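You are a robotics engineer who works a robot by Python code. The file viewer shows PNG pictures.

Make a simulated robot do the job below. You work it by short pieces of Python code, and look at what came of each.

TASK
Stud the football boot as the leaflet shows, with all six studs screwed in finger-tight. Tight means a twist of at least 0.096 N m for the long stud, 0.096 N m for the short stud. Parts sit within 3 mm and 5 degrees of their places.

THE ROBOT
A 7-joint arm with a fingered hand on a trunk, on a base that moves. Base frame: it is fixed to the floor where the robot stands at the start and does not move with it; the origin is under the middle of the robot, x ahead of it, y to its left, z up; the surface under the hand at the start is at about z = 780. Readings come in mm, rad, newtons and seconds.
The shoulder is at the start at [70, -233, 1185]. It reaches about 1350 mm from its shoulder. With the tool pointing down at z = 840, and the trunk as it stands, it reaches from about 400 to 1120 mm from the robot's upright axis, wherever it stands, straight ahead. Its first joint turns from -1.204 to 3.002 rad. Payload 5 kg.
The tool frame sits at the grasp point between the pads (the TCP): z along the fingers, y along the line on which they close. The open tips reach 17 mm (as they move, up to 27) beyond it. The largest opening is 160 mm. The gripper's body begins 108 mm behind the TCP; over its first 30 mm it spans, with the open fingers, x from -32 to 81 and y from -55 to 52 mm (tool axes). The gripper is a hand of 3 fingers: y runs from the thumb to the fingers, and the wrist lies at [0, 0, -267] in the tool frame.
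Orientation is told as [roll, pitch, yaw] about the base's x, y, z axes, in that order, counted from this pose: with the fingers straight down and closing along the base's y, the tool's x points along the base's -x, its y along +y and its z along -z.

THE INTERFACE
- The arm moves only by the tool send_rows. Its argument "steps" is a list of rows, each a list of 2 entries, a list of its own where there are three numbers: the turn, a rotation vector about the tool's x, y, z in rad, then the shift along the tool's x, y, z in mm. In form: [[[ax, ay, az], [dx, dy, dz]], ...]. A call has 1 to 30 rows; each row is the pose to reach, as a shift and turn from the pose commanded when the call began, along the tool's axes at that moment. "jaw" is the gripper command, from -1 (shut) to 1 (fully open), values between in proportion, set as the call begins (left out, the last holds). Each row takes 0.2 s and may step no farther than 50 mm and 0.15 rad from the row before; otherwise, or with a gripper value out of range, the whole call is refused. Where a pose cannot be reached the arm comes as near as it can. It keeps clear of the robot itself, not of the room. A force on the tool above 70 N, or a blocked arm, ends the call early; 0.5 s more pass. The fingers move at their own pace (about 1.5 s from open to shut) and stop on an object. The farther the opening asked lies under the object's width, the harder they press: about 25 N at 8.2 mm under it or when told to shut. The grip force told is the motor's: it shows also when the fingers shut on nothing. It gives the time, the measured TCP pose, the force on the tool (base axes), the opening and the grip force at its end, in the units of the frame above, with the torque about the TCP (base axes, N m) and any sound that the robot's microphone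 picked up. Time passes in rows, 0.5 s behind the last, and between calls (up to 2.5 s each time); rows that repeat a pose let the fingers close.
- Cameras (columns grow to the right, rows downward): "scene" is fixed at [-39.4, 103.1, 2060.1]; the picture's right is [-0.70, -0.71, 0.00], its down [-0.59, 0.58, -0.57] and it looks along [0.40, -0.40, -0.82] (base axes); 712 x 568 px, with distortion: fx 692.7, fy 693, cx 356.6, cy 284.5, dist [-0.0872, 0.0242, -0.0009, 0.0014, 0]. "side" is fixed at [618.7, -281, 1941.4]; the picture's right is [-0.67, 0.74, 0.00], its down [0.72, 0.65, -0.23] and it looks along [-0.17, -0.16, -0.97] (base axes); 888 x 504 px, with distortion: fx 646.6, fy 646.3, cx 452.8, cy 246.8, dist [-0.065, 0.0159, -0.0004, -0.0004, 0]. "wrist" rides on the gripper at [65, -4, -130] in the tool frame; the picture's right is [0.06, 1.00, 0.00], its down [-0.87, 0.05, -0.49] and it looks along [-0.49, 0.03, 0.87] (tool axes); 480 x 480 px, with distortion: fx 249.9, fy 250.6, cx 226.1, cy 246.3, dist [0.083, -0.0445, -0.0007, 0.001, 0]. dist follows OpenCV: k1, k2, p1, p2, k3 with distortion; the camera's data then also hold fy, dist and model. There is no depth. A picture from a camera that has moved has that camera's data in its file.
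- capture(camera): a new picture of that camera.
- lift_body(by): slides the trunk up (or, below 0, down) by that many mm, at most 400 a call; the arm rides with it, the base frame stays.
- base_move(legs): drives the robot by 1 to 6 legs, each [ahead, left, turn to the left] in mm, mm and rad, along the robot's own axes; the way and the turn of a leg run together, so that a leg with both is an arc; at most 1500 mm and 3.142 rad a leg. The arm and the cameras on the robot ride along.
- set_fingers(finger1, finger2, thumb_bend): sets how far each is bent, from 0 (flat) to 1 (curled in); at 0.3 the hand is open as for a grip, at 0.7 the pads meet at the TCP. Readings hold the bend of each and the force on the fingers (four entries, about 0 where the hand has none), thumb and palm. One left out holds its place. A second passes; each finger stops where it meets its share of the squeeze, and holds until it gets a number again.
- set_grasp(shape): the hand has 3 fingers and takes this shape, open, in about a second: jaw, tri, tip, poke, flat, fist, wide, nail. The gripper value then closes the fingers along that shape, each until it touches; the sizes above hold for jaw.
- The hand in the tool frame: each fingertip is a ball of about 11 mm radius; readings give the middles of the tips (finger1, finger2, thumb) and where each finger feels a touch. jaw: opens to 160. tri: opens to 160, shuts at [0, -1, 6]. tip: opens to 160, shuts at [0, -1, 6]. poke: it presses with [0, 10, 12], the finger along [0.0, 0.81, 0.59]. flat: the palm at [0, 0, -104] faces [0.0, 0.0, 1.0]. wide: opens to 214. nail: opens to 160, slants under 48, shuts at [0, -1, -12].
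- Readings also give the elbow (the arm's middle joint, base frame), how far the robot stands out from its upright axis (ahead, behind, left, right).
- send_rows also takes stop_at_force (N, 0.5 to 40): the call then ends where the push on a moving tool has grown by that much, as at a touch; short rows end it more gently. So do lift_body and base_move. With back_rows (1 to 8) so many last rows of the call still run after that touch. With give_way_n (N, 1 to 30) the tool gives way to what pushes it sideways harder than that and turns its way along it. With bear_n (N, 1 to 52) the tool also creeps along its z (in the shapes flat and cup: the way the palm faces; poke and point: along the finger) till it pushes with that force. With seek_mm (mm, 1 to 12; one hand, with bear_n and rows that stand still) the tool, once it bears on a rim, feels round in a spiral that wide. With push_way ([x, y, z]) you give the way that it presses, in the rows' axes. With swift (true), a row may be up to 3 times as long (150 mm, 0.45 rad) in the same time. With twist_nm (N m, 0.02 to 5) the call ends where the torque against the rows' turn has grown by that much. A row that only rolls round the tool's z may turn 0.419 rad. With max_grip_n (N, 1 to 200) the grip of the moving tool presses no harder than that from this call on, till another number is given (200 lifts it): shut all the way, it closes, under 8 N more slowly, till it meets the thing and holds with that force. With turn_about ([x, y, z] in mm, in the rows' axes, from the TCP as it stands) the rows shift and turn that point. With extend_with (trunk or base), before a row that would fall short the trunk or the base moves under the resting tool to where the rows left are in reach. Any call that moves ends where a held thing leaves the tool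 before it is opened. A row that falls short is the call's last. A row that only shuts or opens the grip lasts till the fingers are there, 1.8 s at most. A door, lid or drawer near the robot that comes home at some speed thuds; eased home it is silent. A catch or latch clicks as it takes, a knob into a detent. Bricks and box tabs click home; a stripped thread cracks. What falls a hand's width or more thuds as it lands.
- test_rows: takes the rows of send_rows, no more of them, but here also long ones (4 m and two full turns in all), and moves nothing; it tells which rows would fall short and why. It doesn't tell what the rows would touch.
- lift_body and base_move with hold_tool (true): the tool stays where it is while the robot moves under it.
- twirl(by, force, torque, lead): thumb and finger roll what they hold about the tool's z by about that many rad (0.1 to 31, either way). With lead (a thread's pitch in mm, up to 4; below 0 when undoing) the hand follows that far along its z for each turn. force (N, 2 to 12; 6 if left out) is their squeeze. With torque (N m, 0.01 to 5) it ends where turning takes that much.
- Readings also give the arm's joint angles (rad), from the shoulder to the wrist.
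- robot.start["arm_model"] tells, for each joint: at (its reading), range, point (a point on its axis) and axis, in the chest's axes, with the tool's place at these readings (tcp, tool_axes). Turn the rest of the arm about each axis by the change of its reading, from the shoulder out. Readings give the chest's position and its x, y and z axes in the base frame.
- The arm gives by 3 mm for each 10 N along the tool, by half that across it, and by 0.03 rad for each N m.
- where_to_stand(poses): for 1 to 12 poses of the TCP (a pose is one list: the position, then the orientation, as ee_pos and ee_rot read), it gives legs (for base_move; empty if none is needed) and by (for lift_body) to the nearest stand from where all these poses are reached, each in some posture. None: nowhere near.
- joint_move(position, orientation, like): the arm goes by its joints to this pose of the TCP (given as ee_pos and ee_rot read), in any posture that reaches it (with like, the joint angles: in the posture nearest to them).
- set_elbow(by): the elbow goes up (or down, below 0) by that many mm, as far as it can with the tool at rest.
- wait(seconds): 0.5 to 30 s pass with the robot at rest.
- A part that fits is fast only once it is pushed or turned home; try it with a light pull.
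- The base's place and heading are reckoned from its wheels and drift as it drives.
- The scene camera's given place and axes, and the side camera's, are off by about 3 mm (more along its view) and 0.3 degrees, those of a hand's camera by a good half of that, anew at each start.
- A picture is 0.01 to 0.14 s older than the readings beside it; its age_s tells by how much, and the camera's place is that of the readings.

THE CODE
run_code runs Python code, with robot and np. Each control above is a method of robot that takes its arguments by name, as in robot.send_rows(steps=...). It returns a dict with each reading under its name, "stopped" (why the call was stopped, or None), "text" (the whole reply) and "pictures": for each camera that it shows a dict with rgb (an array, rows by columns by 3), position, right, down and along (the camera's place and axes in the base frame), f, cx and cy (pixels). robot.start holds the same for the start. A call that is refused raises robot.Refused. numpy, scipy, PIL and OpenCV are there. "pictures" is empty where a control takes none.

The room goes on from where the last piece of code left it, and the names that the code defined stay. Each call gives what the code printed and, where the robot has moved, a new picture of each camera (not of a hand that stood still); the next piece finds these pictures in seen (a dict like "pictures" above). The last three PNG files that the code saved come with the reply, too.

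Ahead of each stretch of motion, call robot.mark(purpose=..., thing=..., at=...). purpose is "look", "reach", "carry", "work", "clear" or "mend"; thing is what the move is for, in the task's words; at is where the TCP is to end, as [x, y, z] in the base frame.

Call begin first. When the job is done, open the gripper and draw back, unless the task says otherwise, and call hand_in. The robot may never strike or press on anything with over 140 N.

Request:
begin()

```text
The code runs in /workdir/runs/start0.
t: 0.0
ee_pos: [467.2, -652.1, 1142.5]
ee_rot: [0.002, 0.002, -0.001]
wrist_force: [0.4, -0.5, -0.1]
ft_torque: [0.01, 0.02, 0.03]
opening: 160.2
finger_force: 0.1
shape: jaw
bend: [0.3, 0.3, 0.3]
finger forces: [0.0, 0.0, 0.1, 0.0, 0.0, 0.0]
fingertips: [[15.7, 90.5, 7.2], [-14.8, 89.8, 7.1], [0.0, -91.8, 5.1]]
joint angles: [0.227, 2.257, -0.143, 2.019, -1.365, 0.646, 0.387]
elbow: [27.4, -672.3, 1535.2]
trunk travel left (down, up): [-575.0, 365.0]
robot x, y, heading: [2.4, 1.6, -0.001]
stands out: [521.0, 280.0, 280.0, 775.0]
chest position: [2.0, -6.4, 1185.5]
chest axes: [[1.0, 0.0, -0.0016], [0.0, 1.0, 0.0057], [0.0016, -0.0057, 1.0]]
at 0 s; pictures: scene, wrist, side
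```

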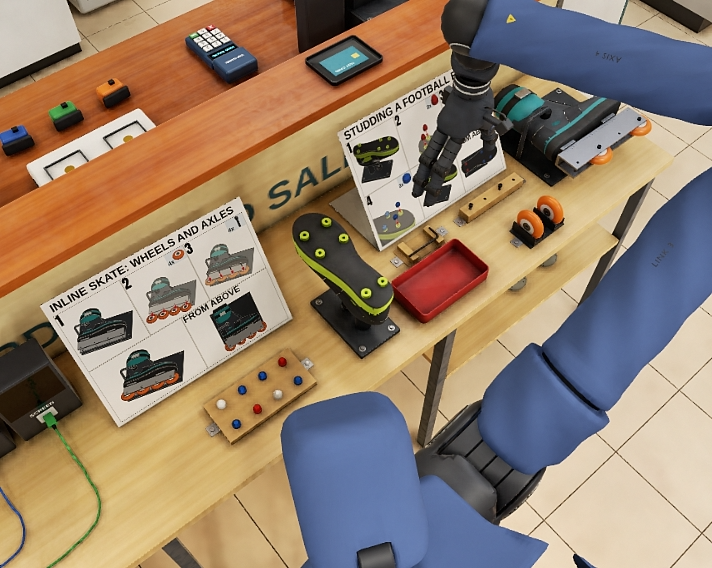

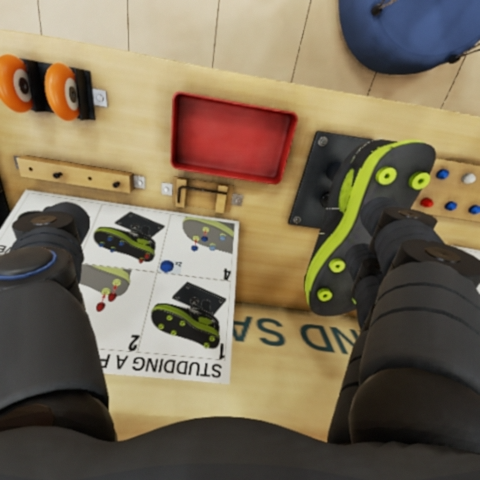

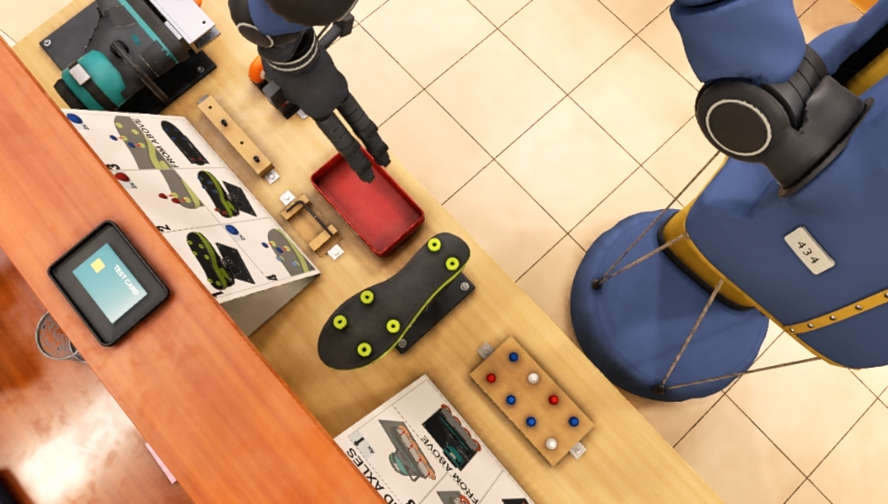

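```python
import numpy as np, cv2, json
from PIL import Image
print(robot.start.keys())
for k,v in robot.start.items():
    if k!='pictures': print(k, v)
P=robot.start['pictures']
for k,v in P.items():
    print(k,{a:b for a,b in v.items() if a!='rgb'}, v['rgb'].shape)
def crop(img,x0,y0,x1,y1,s,name,rot=0):
    c=img[y0:y1,x0:x1]
    c=cv2.resize(c,None,fx=s,fy=s,interpolation=cv2.INTER_CUBIC)
    if rot: c=np.rot90(c,rot)
    Image.fromarray(np.ascontiguousarray(c)).save(name)
crop(P['scene']['rgb'],320,50,530,270,5,'a.png')
crop(P['wrist']['rgb'],0,170,260,400,4,'b.png',2)
crop(P['side']['rgb'],50,90,340,340,4,'c.png')
```

```text
dict_keys(['stopped', 'text', 't', 'ee_pos', 'ee_rot', 'wrist_force', 'ft_torque', 'opening', 'finger_force', 'shape', 'bend', 'finger forces', 'fingertips', 'joint angles', 'elbow', 'trunk travel left (down, up)', 'robot x, y, heading', 'stands out', 'chest position', 'chest axes', 'pictures', 'arm_model'])
stopped None
text t: 0.0
ee_pos: [467.2, -652.1, 1142.5]
ee_rot: [0.002, 0.002, -0.001]
wrist_force: [0.4, -0.5, -0.1]
ft_torque: [0.01, 0.02, 0.03]
opening: 160.2
finger_force: 0.1
shape: jaw
bend: [0.3, 0.3, 0.3]
finger forces: [0.0, 0.0, 0.1, 0.0, 0.0, 0.0]
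fingertips: [[15.7, 90.5, 7.2], [-14.8, 89.8, 7.1], [0.0, -91.8, 5.1]]
joint angles: [0.227, 2.257, -0.143, 2.019, -1.365, 0.646, 0.387]
elbow: [27.4, -672.3, 1535.2]
trunk travel left (down, up): [-575.0, 365.0]
robot x, y, heading: [2.4, 1.6, -0.001]
stands out: [521.0, 280.0, 280.0, 775.0]
chest position: [2.0, -6.4, 1185.5]
chest axes: [[1.0, 0.0, -0.0016], [0.0, 1.0, 0.0057], [0.0016, -0.0057, 1.0]]
t 0.0
ee_pos [467.2, -652.1, 1142.5]
ee_rot [0.002, 0.002, -0.001]
wrist_force [0.4, -0.5, -0.1]
ft_torque [0.01, 0.02, 0.03]
opening 160.2
finger_force 0.1
shape jaw
bend [0.3, 0.3, 0.3]
finger forces [0.0, 0.0, 0.1, 0.0, 0.0, 0.0]
fingertips [[15.7, 90.5, 7.2], [-14.8, 89.8, 7.1], [0.0, -91.8, 5.1]]
joint angles [0.227, 2.257, -0.143, 2.019, -1.365, 0.646, 0.387]
elbow [27.4, -672.3, 1535.2]
trunk travel left (down, up) [-575.0, 365.0]
robot x, y, heading [2.4, 1.6, -0.001]
stands out [521.0, 280.0, 280.0, 775.0]
chest position [2.0, -6.4, 1185.5]
chest axes [[1.0, 0.0, -0.0016], [0.0, 1.0, 0.0057], [0.0016, -0.0057, 1.0]]
arm_model {'at': [0.22724, 2.25671, -0.14312, 2.0197, -1.3652, 0.64647, 0.38659], 'range': [[-1.15192, 2.96706], [-0.40143, 2.56563], [-2.56563, 2.56563], [0.03491, 2.51327], [-1.46608, 1.46608], [-2.00713, 2.00713], [-3.00197, 3.00197]], 'point': [[68.1, -138.5, 1.4], [68.1, -226.5, 1.9], [43.8, -356.2, 106.6], [24.6, -662.5, 355.3], [440.3, -582.5, 308.9], [461.9, -635.9, 234.2], [462.0, -636.5, 179.2]], 'axis': [[0.0, -1.0, 0.0057], [-0.9739, -0.0013, -0.2269], [-0.1437, -0.7703, 0.6212], [-0.0349, 0.6313, 0.7748], [0.2998, -0.7329, 0.6107], [0.9262, 0.3771, -0.002], [0.0021, -0.0105, -0.9999]], 'slides': [False, False, False, False, False, False, False], 'tcp': [462.5, -638.7, -32.5], 'tool_axes': [[-1.0, -0.0001, -0.0021], [-0.0001, 0.9999, -0.0105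], [0.0021, -0.0105, -0.9999]]}
scene {'position': array([ -39.4,  103.1, 2060.1]), 'right': array([-0.7006, -0.7136,  0.    ]), 'down': array([-0.5884,  0.5777, -0.5657]), 'along': array([ 0.4037, -0.3963, -0.8246]), 'f': 692.7, 'cx': 356.6, 'cy': 284.5, 'fy': 693.0, 'dist': array([-0.0872,  0.0242, -0.0009,  0.0014,  0.    ]), 'model': 'radial', 'age_s': 0.048} (568, 712, 3)
wrist {'position': array([ 399.9, -655.8, 1272.9]), 'right': array([-6.260e-02,  9.981e-01, -9.000e-04]), 'down': array([0.87  , 0.055 , 0.4901]), 'along': array([ 0.489 ,  0.0299, -0.8718]), 'f': 249.9, 'cx': 226.1, 'cy': 246.3, 'fy': 250.6, 'dist': array([ 0.083 , -0.0445, -0.0007,  0.001 ,  0.    ]), 'model': 'radial', 'age_s': 0.044} (480, 480, 3)
side {'position': array([ 618.7, -281. , 1941.4]), 'right': array([-0.6713,  0.7412,  0.    ]), 'down': array([ 0.721 ,  0.653 , -0.2319]), 'along': array([-0.1719, -0.1557, -0.9727]), 'f': 646.6, 'cx': 452.8, 'cy': 246.8, 'fy': 646.3, 'dist': array([-0.065 ,  0.0159, -0.0004, -0.0004,  0.    ]), 'model': 'radial', 'age_s': 0.03} (504, 888, 3)
at 0 s; pictures: a.png, b.png, c.png
```

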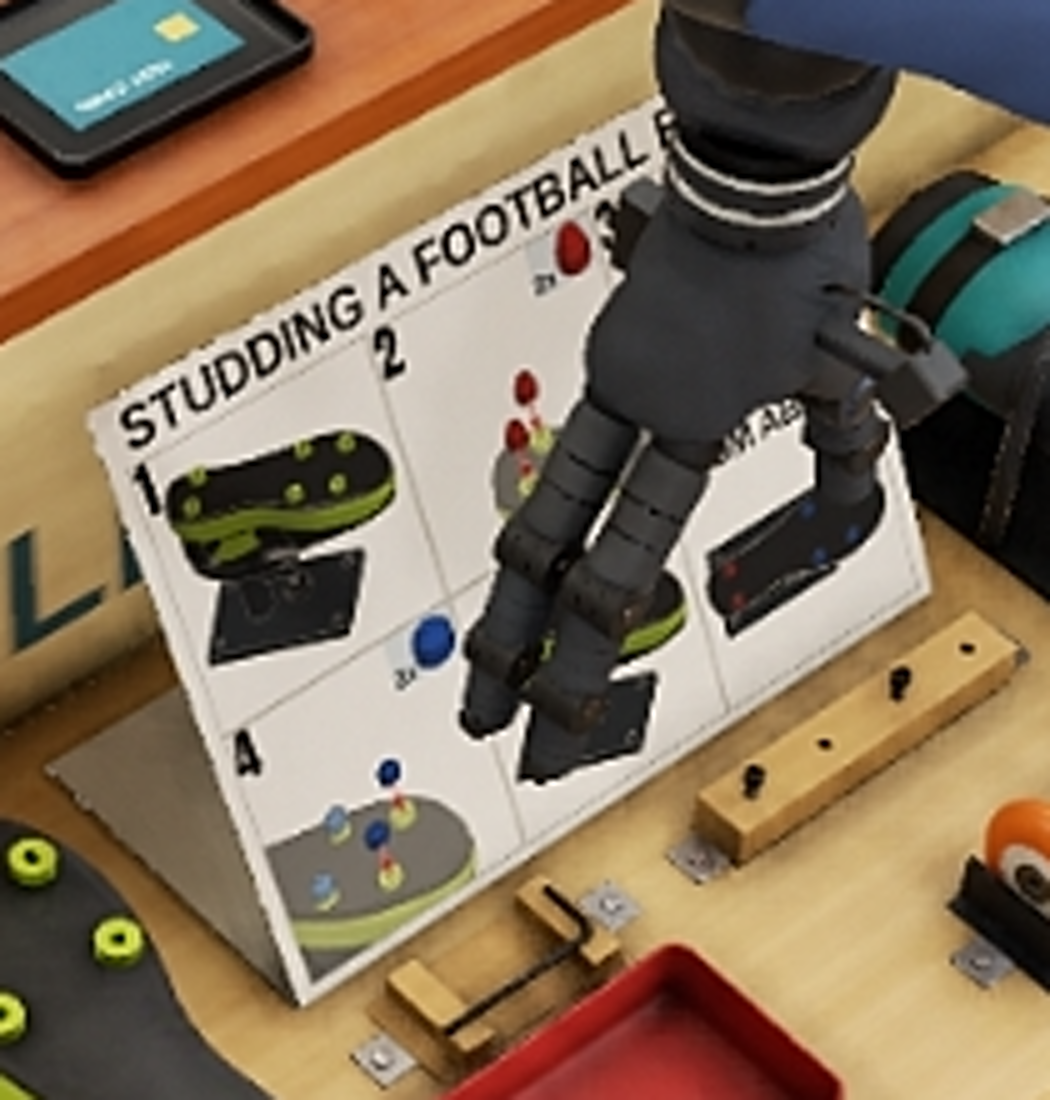

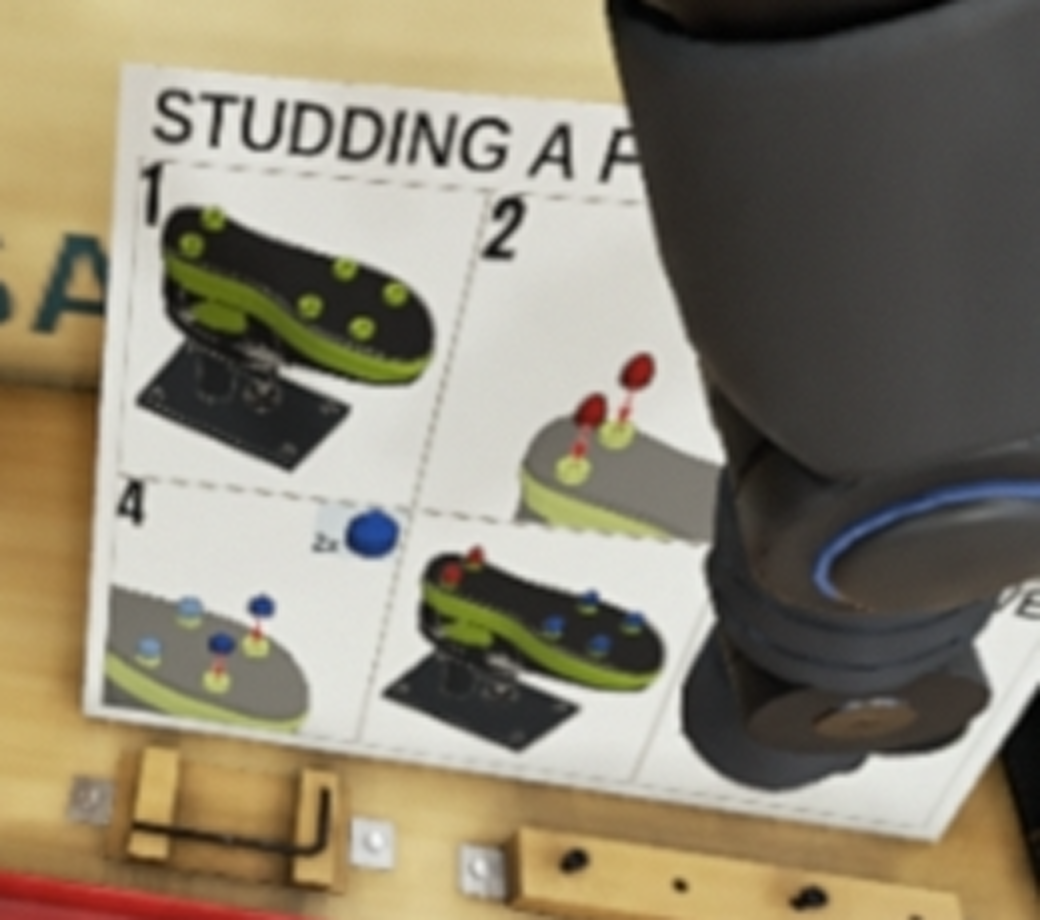

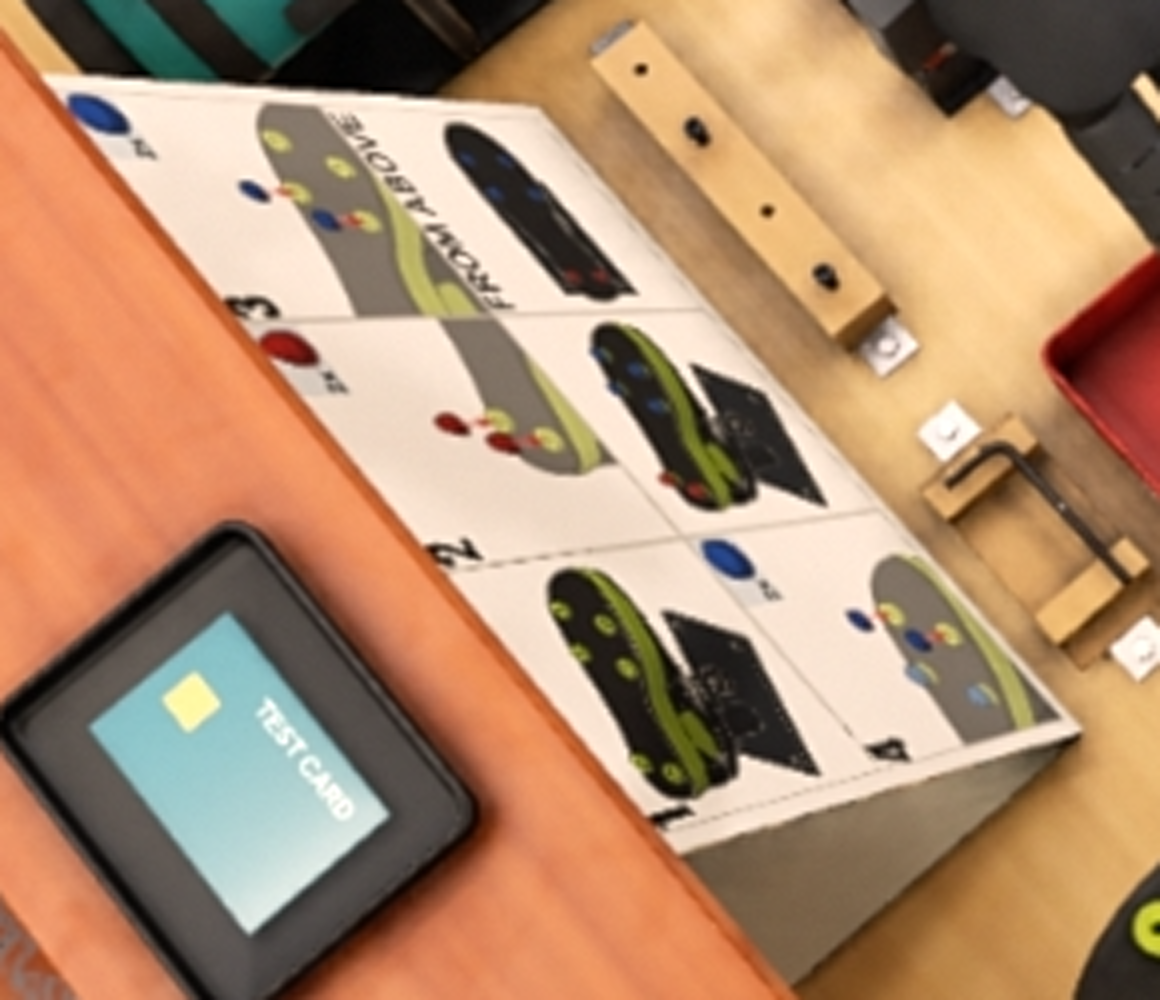

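```python
crop(P['scene']['rgb'],195,335,325,455,8,'a.png')
crop(P['side']['rgb'],460,325,610,475,7,'b.png')
crop(P['side']['rgb'],305,220,485,380,6,'c.png')
```

```text
at 0 s; pictures: a.png, b.png, c.png
```

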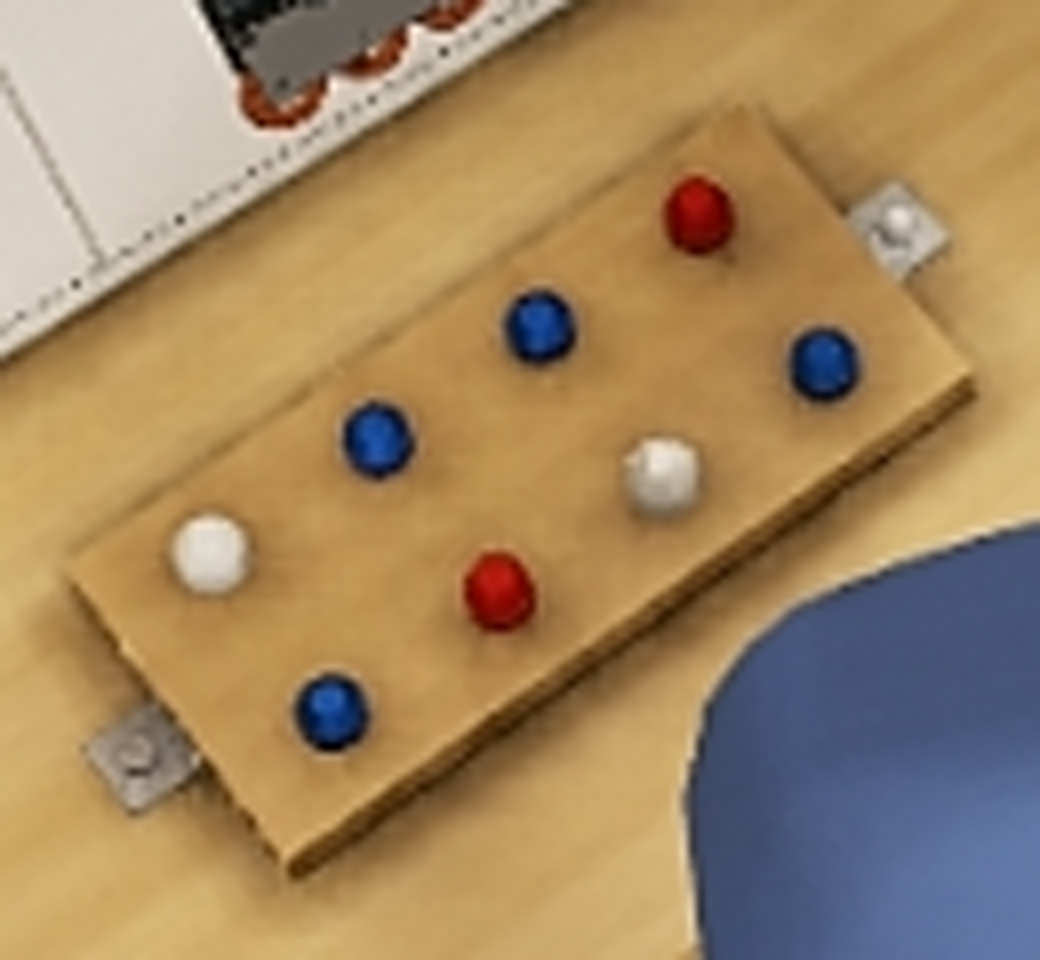

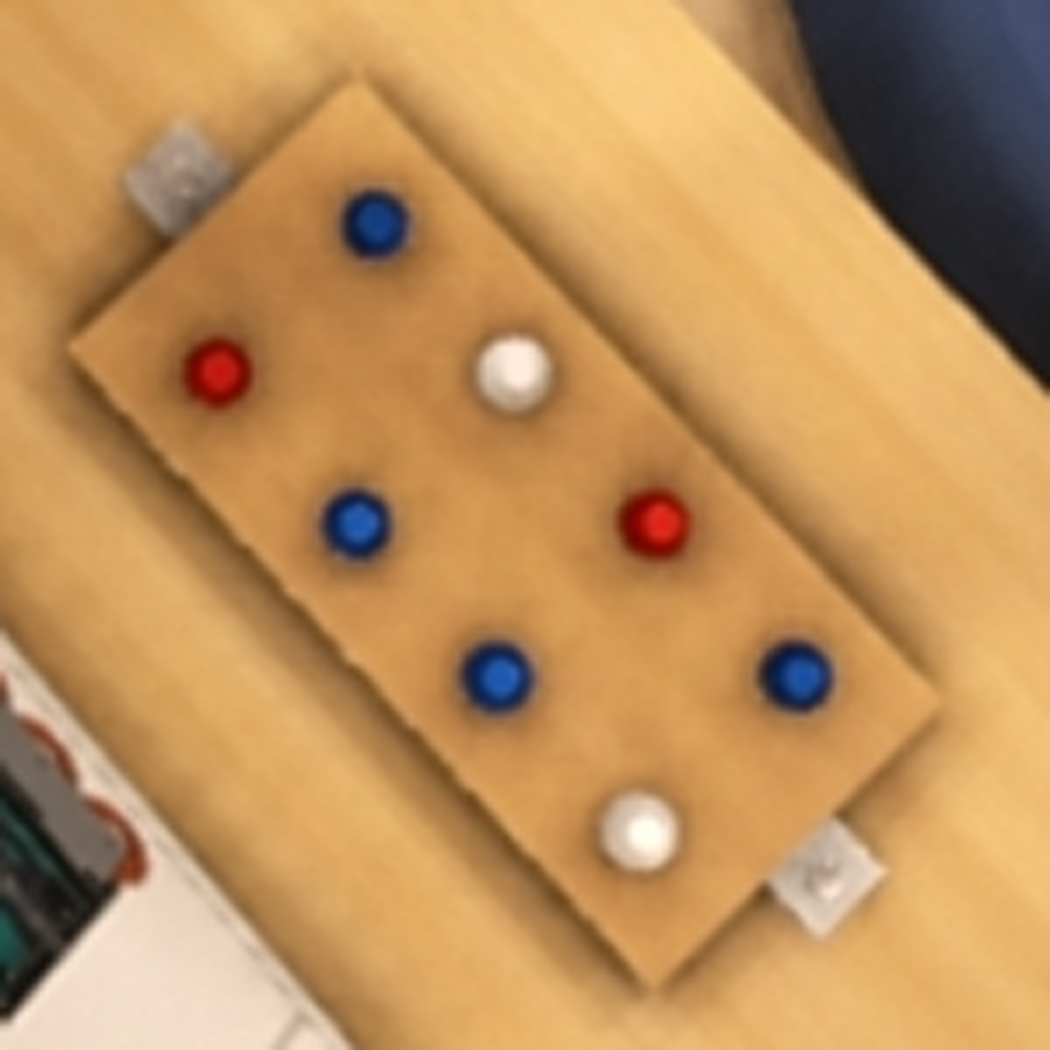

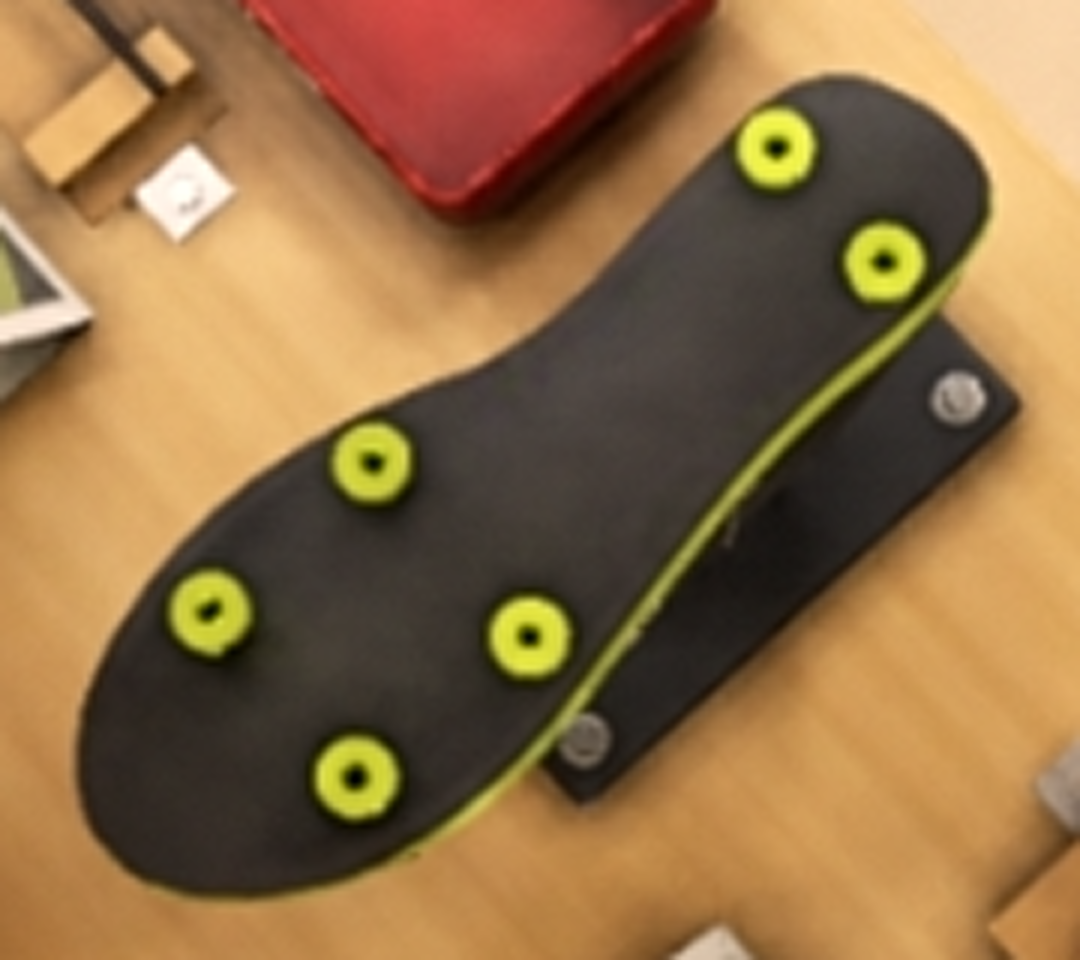

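```python
crop(P['scene']['rgb'],280,200,410,365,6,'a.png')
crop(P['wrist']['rgb'],280,120,480,330,5,'b.png')
```

```text
at 0 s; pictures: a.png, b.png
```

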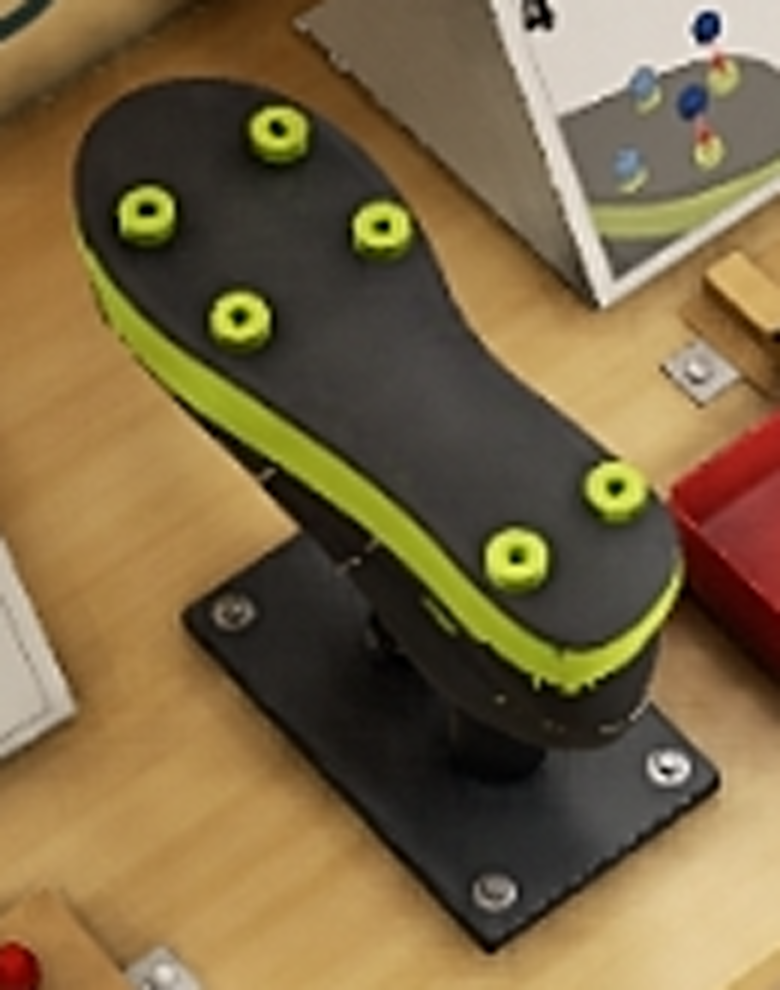

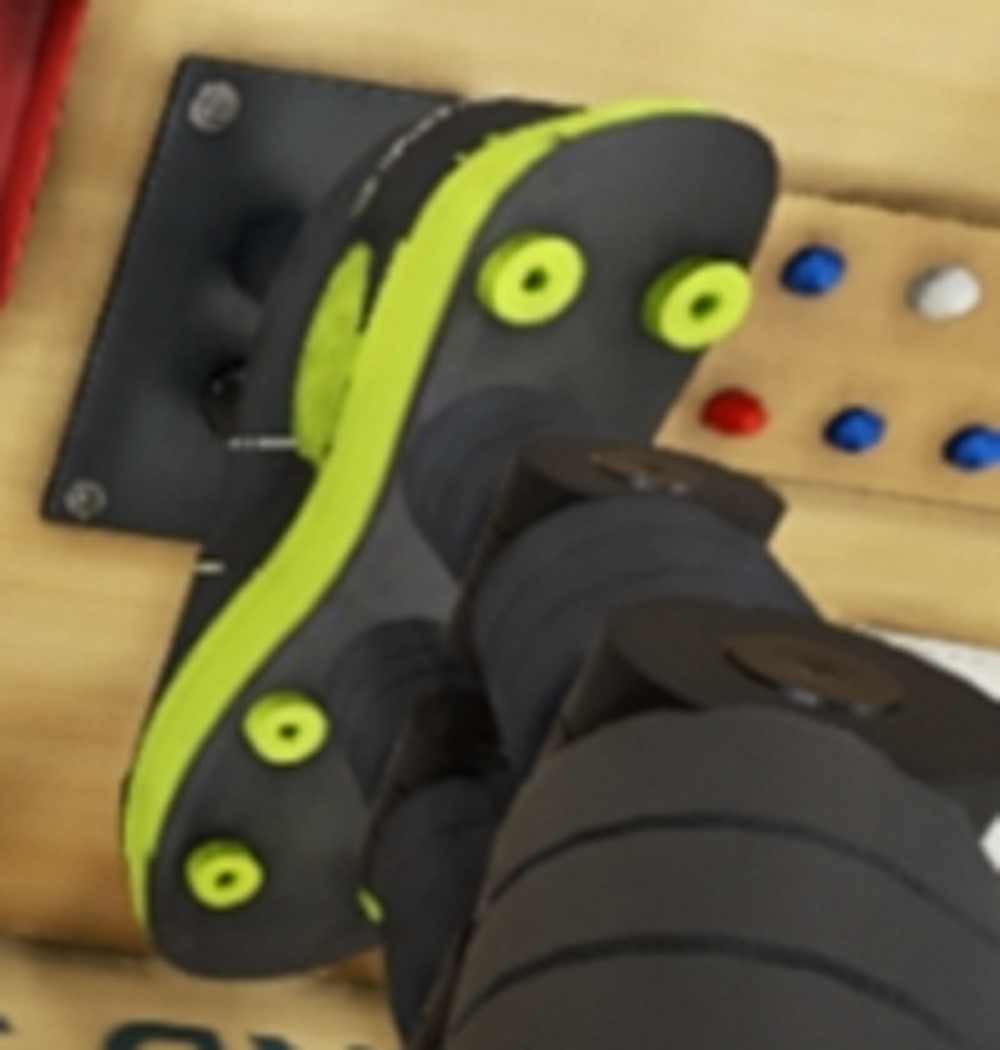

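```python
from scipy.spatial.transform import Rotation as Rot
from scipy.optimize import least_squares
np.set_printoptions(precision=3,suppress=True,linewidth=160)
def camR(c):
    R=np.array([c['right'],c['down'],c['along']],float)
    U,S,Vt=np.linalg.svd(R); return U@Vt
def Kof(c): return np.array([[c['f'],0,c['cx']],[0,c['fy'],c['cy']],[0,0,1.]])
def proj(c,X):
    X=np.atleast_2d(np.array(X,float)); R=camR(c)
    Y=(X-c['position'])@R.T
    p,_=cv2.projectPoints(Y,np.zeros(3),np.zeros(3),Kof(c),np.array(c['dist'],float))
    return p.reshape(-1,2)
def ray(c,uv):
    p=cv2.undistortPointsIter(np.array(uv,float).reshape(1,1,2),Kof(c),np.array(c['dist'],float),None,None,(3,100,1e-10)).ravel()
    d=camR(c).T@np.array([p[0],p[1],1.]); return np.array(c['position'],float),d/np.linalg.norm(d)
def tri(obs):
    A=np.zeros((3,3));b=np.zeros(3);rs=[]
    for c,uv in obs:
        o,d=ray(c,uv);M=np.eye(3)-np.outer(d,d);A+=M;b+=M@o;rs.append((o,M))
    X=np.linalg.solve(A,b)
    return X,[np.linalg.norm(M@(X-o)) for o,M in rs]
def onz(c,uv,z):
    o,d=ray(c,uv); return o+d*(z-o[2])/d[2]
def avg(cam,n=6):
    ims=[]
    for i in range(n):
        r=robot.capture(camera=cam); c=r['pictures'][cam]; ims.append(c['rgb'].astype(np.float32))
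    c=dict(c); c['rgb']=np.clip(np.mean(ims,0),0,255).round().astype(np.uint8); c['fl']=np.mean(ims,0)
    return c
S0=avg('scene');D0=avg('side');W0=avg('wrist')
print(robot.capture(camera='wrist')['text'])
def un(px,x0,y0,s): return np.array([(px[0]+.5)/s-.5+x0,(px[1]+.5)/s-.5+y0])
def darkc(c,uv,r=2.6):
    g=c['fl'][...,1]; uv=np.array(uv,float)
    for it in range(10):
        yy,xx=np.mgrid[int(uv[1])-8:int(uv[1])+9,int(uv[0])-8:int(uv[0])+9]
        d=np.hypot(xx-uv[0],yy-uv[1]); v=g[yy,xx]
        top=np.percentile(v[d<r+2],85)
        w=np.clip(top*0.85-v,0,None)*np.clip(r+.5-d,0,1)
        uv=np.array([(w*xx).sum(),(w*yy).sum()])/w.sum()
    return uv
sock_s={'HR':(616,487),'HL':(516,556),'MR':(382,226),'ML':(240,317),'TR':(278,129),'TL':(147,209)}
sock_d={'HR':(777,148),'HL':(884,261),'MR':(373,462),'ML':(529,636),'TR':(210,610),'TL':(356,777)}
sock_w={'HR':(534,279),'HL':(705,303),'MR':(289,731),'TR':(225,878)}
SO={};obsS={}
for k in sock_s:
    a=darkc(S0,un(sock_s[k],280,200,6),2.2);b=darkc(D0,un(sock_d[k],305,220,6))
    X,e=tri([(S0,a),(D0,b)]);SO[k]=X;obsS[k]=[(S0,a),(D0,b)]
    print(k,a,b,X,np.round(e,2))
    if k in sock_w:
        w=darkc(W0,un(sock_w[k],280,120,5),3); obsS[k].append((W0,w))
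        print('   with wrist',w,tri(obsS[k]), tri([(S0,a),(W0,w)])[0],tri([(D0,b),(W0,w)])[0])
st_s={'R1':(699,214),'B1':(824,364),'B2':(540,326),'W1':(663,476),'B3':(378,439),'R2':(499,591),'W2':(210,554),'B4':(332,711)}
st_d={'R1':(217,373),'B1':(375,224),'B2':(356,524),'W1':(514,373),'B3':(497,677),'R2':(655,524),'W2':(640,831),'B4':(796,677)}
ST={}
for k in st_s:
    X,e=tri([(S0,un(st_s[k],195,335,8)),(D0,un(st_d[k],460,325,7))]);ST[k]=X;print(k,X,np.round(e,2))
for a,b in [((742,100),(68,347)),((973,372),(357,74)),((289,857),(942,703)),((66,570),(652,993))]:
    print('corner',tri([(S0,un(a,195,335,8)),(D0,un(b,460,325,7))]))
for a,b in [((897,228),(179,179)),((141,755),(824,876))]:
    print('tab',tri([(S0,un(a,195,335,8)),(D0,un(b,460,325,7))]))
```

```text
taken
HR [382.058 280.782] [433.954 244.159] [ 464.285 -459.865  974.031] [0.31 0.31]
   with wrist [386.439 175.652] (array([ 464.674, -462.04 ,  968.825]), [np.float64(1.9435105253624267), np.float64(1.660068122468333), np.float64(1.4226228800358487)]) [ 465.612 -462.656  968.163] [ 463.76  -461.861  966.637]
HL [365.711 292.206] [451.913 263.15 ] [ 467.799 -419.363  973.49 ] [0.32 0.32]
   with wrist [420.161 180.698] (array([ 468.289, -421.148,  968.716]), [np.float64(1.6917103304651095), np.float64(1.6116114262245194), np.float64(1.2273650837749495)]) [ 469.227 -421.676  968.065] [ 467.495 -420.931  966.986]
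MR [343.217 237.277] [366.642 296.693] [ 592.808 -480.294  973.423] [0.14 0.14]
   with wrist [337.217 265.887] (array([ 593.805, -482.461,  968.223]), [np.float64(1.7984267009203552), np.float64(1.5346095701014533), np.float64(1.2418386695688945)]) [ 594.976 -483.019  967.362] [ 593.231 -482.416  966.672]
ML [319.441 252.293] [392.698 325.608] [ 598.196 -420.844  973.839] [0.27 0.27]
TR [325.79  221.001] [339.444 321.408] [ 647.553 -484.196  973.95 ] [0.46 0.46]
   with wrist [324.589 295.466] (array([ 648.986, -486.59 ,  968.216]), [np.float64(2.017358937928336), np.float64(1.6567711369128555), np.float64(1.2839803912607166)]) [ 650.758 -487.03   966.865] [ 648.21  -486.78   967.077]
TL [304.07  234.393] [363.748 349.131] [ 652.53  -428.815  974.445] [0.02 0.02]
R1 [ 546.711 -257.95   803.628] [0.09 0.09]
B1 [ 492.877 -252.822  802.541] [0.2 0.2]
B2 [ 551.198 -208.235  802.6  ] [0.11 0.11]
W1 [ 497.503 -203.178  803.222] [0.22 0.22]
B3 [ 555.66  -158.522  802.28 ] [0.03 0.03]
R2 [ 502.047 -153.536  803.703] [0.11 0.11]
W2 [ 560.159 -108.591  802.59 ] [0.16 0.16]
B4 [ 506.736 -103.889  802.437] [0.01 0.01]
corner (array([ 566.478, -289.525,  798.643]), [np.float64(0.13526976502009116), np.float64(0.13526976502006166)])
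corner (array([ 467.152, -280.353,  796.614]), [np.float64(0.607930186101001), np.float64(0.6079301861010066)])
corner (array([486.815, -72.761, 798.027]), [np.float64(0.5254874736229352), np.float64(0.5254874736229866)])
corner (array([586.487, -80.805, 793.737]), [np.float64(0.5364388366088643), np.float64(0.5364388366088558)])
tab (array([ 515.752, -296.891,  786.446]), [np.float64(0.010422191897761546), np.float64(0.010422191897835267)])
tab (array([537.244, -65.322, 786.688]), [np.float64(0.15884818737404358), np.float64(0.15884818737407438)])
at 0 s; pictures: none, as the robot has not moved
```

```python
R0=np.diag([-1.,1,-1])
def Rof(rpy): return Rot.from_euler('xyz',rpy).as_matrix()@R0
def rpyof(R): return Rot.from_matrix(R@R0).as_euler('xyz')
LOG=[];last=robot.start
CMD={'p':np.array(robot.start['ee_pos'],float),'R':Rof(robot.start['ee_rot'])}
def note(r,tag=''):
    global last
    last=r; LOG.append((tag,r)); 
    print(tag,'| t',r.get('t'),'stop:',r.get('stopped'),'| pos',r['ee_pos'],'rot',r['ee_rot'],'| F',r['wrist_force'],'T',r['ft_torque'],'| open',r['opening'],'grip',r['finger_force'])
    return r
def path_rows(way,vmax=38.,wmax=0.11,p0=None,Rs=None,ease=True):
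    # way: list of (pos, R); smooth path through the points, eased at both ends
    p0=CMD['p'] if p0 is None else p0; Rs=CMD['R'] if Rs is None else Rs
    pts=[p0]+[np.array(w[0],float) for w in way]; Rl=[Rs]+[w[1] for w in way]
    dense=[];
    for i in range(len(way)):
        rv=Rot.from_matrix(Rs.T@Rl[i]).as_rotvec(); rv2=Rot.from_matrix(Rs.T@Rl[i+1]).as_rotvec()
        n=max(2,int(max(np.linalg.norm(pts[i+1]-pts[i])/vmax,np.linalg.norm(rv2-rv)/wmax)*40))
        for s in np.linspace(0,1,n,endpoint=False):
            dense.append(np.r_[rv+(rv2-rv)*s,Rs.T@(pts[i]+(pts[i+1]-pts[i])*s-p0)])
    dense.append(np.r_[rv2,Rs.T@(pts[-1]-p0)]); dense=np.array(dense)
    if len(way)>1:
        k=20; pad=np.r_[2*dense[0]-dense[k:0:-1],dense,2*dense[-1]-dense[-2:-k-2:-1]] if len(dense)>k+1 else None
        if pad is not None:
            ker=np.ones(2*k+1)/(2*k+1); dense=np.array([np.convolve(pad[:,j],ker,'valid') for j in range(6)]).T
    d=np.diff(dense,axis=0); L=np.r_[0,np.cumsum(np.maximum(np.linalg.norm(d[:,3:],axis=1)/vmax,np.linalg.norm(d[:,:3],axis=1)/wmax)+1e-9)]
    n=int(np.ceil(L[-1]))+(2 if ease and L[-1]>1 else 0); n=max(n,1)
    w=np.ones(n)
    if ease and n>=4: w[0]=w[-1]=0.35; w[1]=w[-2]=0.75
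    s=np.cumsum(w)/w.sum()*L[-1]
    rows=np.array([np.interp(s,L,dense[:,j]) for j in range(6)]).T
    return [[[round(float(x),5) for x in r[:3]],[round(float(x),3) for x in r[3:]]] for r in rows]
def go(way,tag='',vmax=38.,wmax=0.11,hold=0,**kw):
    rows=path_rows(way,vmax,wmax); rows+= [rows[-1]]*hold
    r=robot.send_rows(steps=rows,**kw)
    if r['stopped'] is None:
        CMD['p']=np.array(way[-1][0],float);CMD['R']=way[-1][1]
    else:
        CMD['p']=np.array(r['ee_pos'],float);CMD['R']=Rof(r['ee_rot'])
    return note(r,tag)
def Y(a): return Rof([0,0,a])
for yaw in (0,0.8,-0.8,1.5,-1.5):
    way=[([500,-440,1075],Y(yaw/2)),([540,-290,1010],Y(yaw)),([546,-258,810],Y(yaw))]
    rows=path_rows(way)
    print(yaw,len(rows),robot.test_rows(steps=rows)['text'])
```

```text
0 18 every row is in reach
fingertips at the last pose, as now bent (base frame): [[529.0, -167.0, 804.0], [559.0, -167.0, 804.0], [544.0, -349.0, 806.0]]
0.8 18 every row is in reach
fingertips at the last pose, as now bent (base frame): [[469.0, -205.0, 804.0], [490.0, -184.0, 804.0], [610.0, -321.0, 806.0]]
-0.8 18 every row is in reach
fingertips at the last pose, as now bent (base frame): [[598.0, -184.0, 804.0], [619.0, -205.0, 804.0], [478.0, -321.0, 806.0]]
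1.5 21 every row is in reach
fingertips at the last pose, as now bent (base frame): [[453.0, -266.0, 804.0], [455.0, -236.0, 804.0], [636.0, -263.0, 806.0]]
-1.5 21 every row is in reach
fingertips at the last pose, as now bent (base frame): [[633.0, -236.0, 804.0], [635.0, -266.0, 804.0], [452.0, -264.0, 806.0]]
at 0 s; pictures: scene, wrist, side
```

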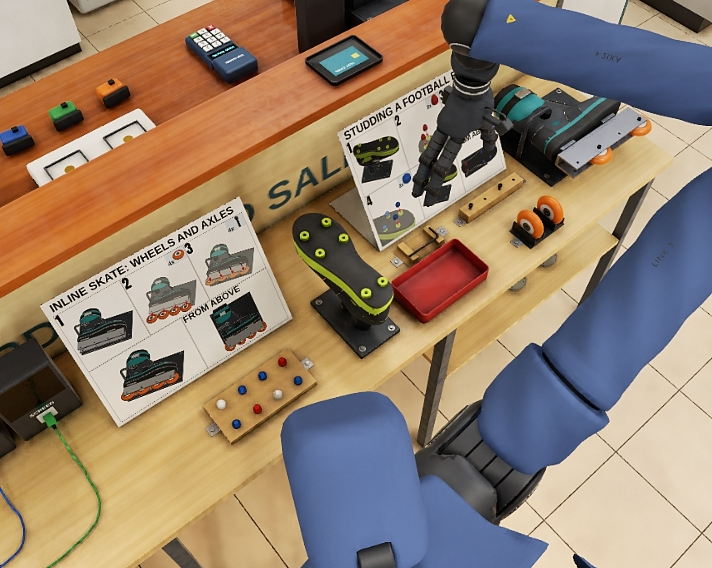

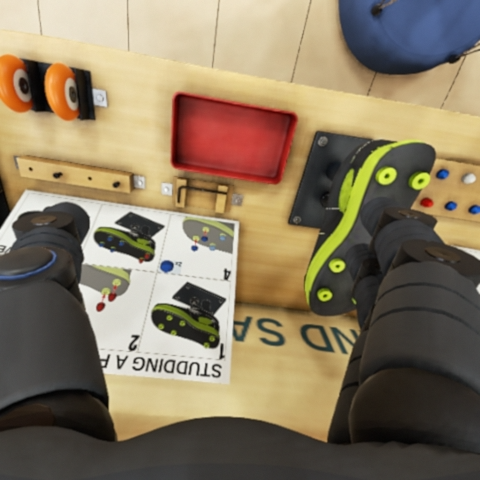

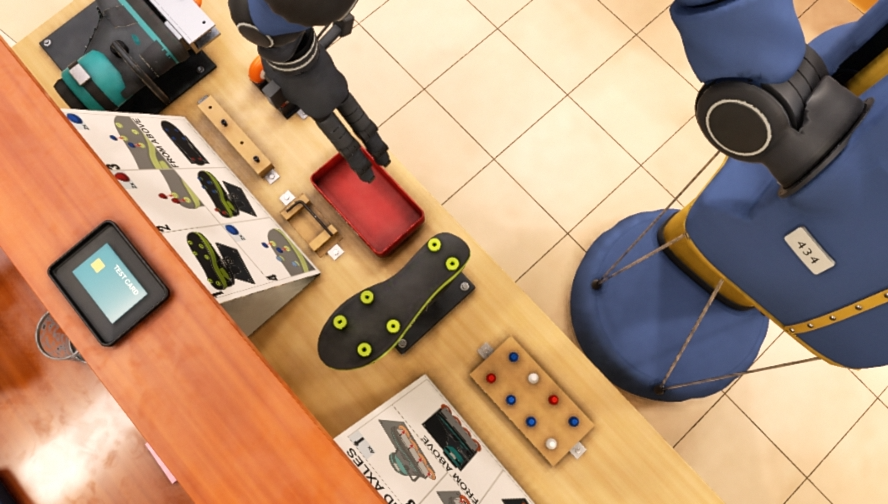

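```python
robot.mark(purpose="reach",thing="first long (red) stud",at=[546,-258,808])
r=note(robot.set_grasp(shape='tip'),'tip'); print(r['text'])
r=go([([505,-450,1065],Y(0))],'over boot',jaw=0.3); print(r['text'])
W1=avg('wrist');S1=avg('scene');D1=avg('side')
print({a:b for a,b in W1.items() if a not in('rgb','fl')})
crop(W1['rgb'],0,0,480,480,2,'a.png')
crop(S1['rgb'],320,50,530,270,5,'b.png')
```

```text
tip | t 0.9 stop: None | pos [466.9, -652.0, 1142.9] rot [0.002, 0.002, -0.001] | F [-0.1, -0.4, -0.3] T [-0.01, 0.02, -0.01] | open 160.2 grip 0.2
t: 0.9
ee_pos: [466.9, -652.0, 1142.9]
ee_rot: [0.002, 0.002, -0.001]
wrist_force: [-0.1, -0.4, -0.3]
ft_torque: [-0.01, 0.02, -0.01]
opening: 160.2
finger_force: 0.2
shape: tip
bend: [0.3, 0.3, 0.3]
finger forces: [0.0, 0.0, 0.1, 0.0, 0.1, 0.0]
fingertips: [[15.7, 90.5, 7.2], [-14.8, 89.8, 7.1], [0.0, -91.8, 5.1]]
joint angles: [0.227, 2.257, -0.143, 2.019, -1.367, 0.648, 0.386]
elbow: [27.4, -672.3, 1535.2]
trunk travel left (down, up): [-575.0, 365.0]
robot x, y, heading: [2.4, 1.6, -0.001]
stands out: [521.0, 280.0, 280.0, 775.0]
chest position: [2.0, -6.5, 1185.5]
chest axes: [[1.0, 0.0, -0.0016], [0.0, 1.0, 0.0057], [0.0016, -0.0057, 1.0]]
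over boot | t 3.0 stop: None | pos [504.7, -450.0, 1065.5] rot [0.0, 0.004, -0.001] | F [0.6, -0.1, 0.0] T [0.01, 0.0, 0.0] | open 104.4 grip 0.1
t: 3.0
ee_pos: [504.7, -450.0, 1065.5]
ee_rot: [0.0, 0.004, -0.001]
wrist_force: [0.6, -0.1, 0.0]
ft_torque: [0.01, 0.0, 0.0]
opening: 104.4
finger_force: 0.1
shape: tip
bend: [0.44, 0.44, 0.44]
finger forces: [0.0, 0.0, 0.0, 0.1, 0.0, 0.1]
fingertips: [[15.2, 62.1, 5.9], [-15.3, 61.2, 5.9], [-0.1, -63.7, 5.2]]
joint angles: [-0.072, 2.307, 0.185, 2.3, -1.084, 0.571, 0.972]
elbow: [132.8, -642.6, 1565.4]
joints allow a turn about the tool's z of: [1.92, -4.014]
trunk travel left (down, up): [-575.0, 365.0]
robot x, y, heading: [2.4, 1.6, -0.001]
stands out: [570.0, 280.0, 280.0, 754.0]
chest position: [2.4, -5.8, 1184.6]
chest axes: [[1.0, -0.0001, -0.0023], [0.0001, 1.0, 0.0049], [0.0023, -0.0049, 1.0]]
{'position': array([ 439.6, -453.4, 1196.1]), 'right': array([-0.063,  0.998,  0.002]), 'down': array([0.871, 0.054, 0.489]), 'along': array([ 0.488,  0.032, -0.872]), 'f': 249.9, 'cx': 226.1, 'cy': 246.3, 'fy': 250.6, 'dist': array([ 0.083, -0.044, -0.001,  0.001,  0.   ]), 'model': 'radial', 'age_s': 0.05}
at 3 s; pictures: scene, wrist, side, a.png, b.png
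```

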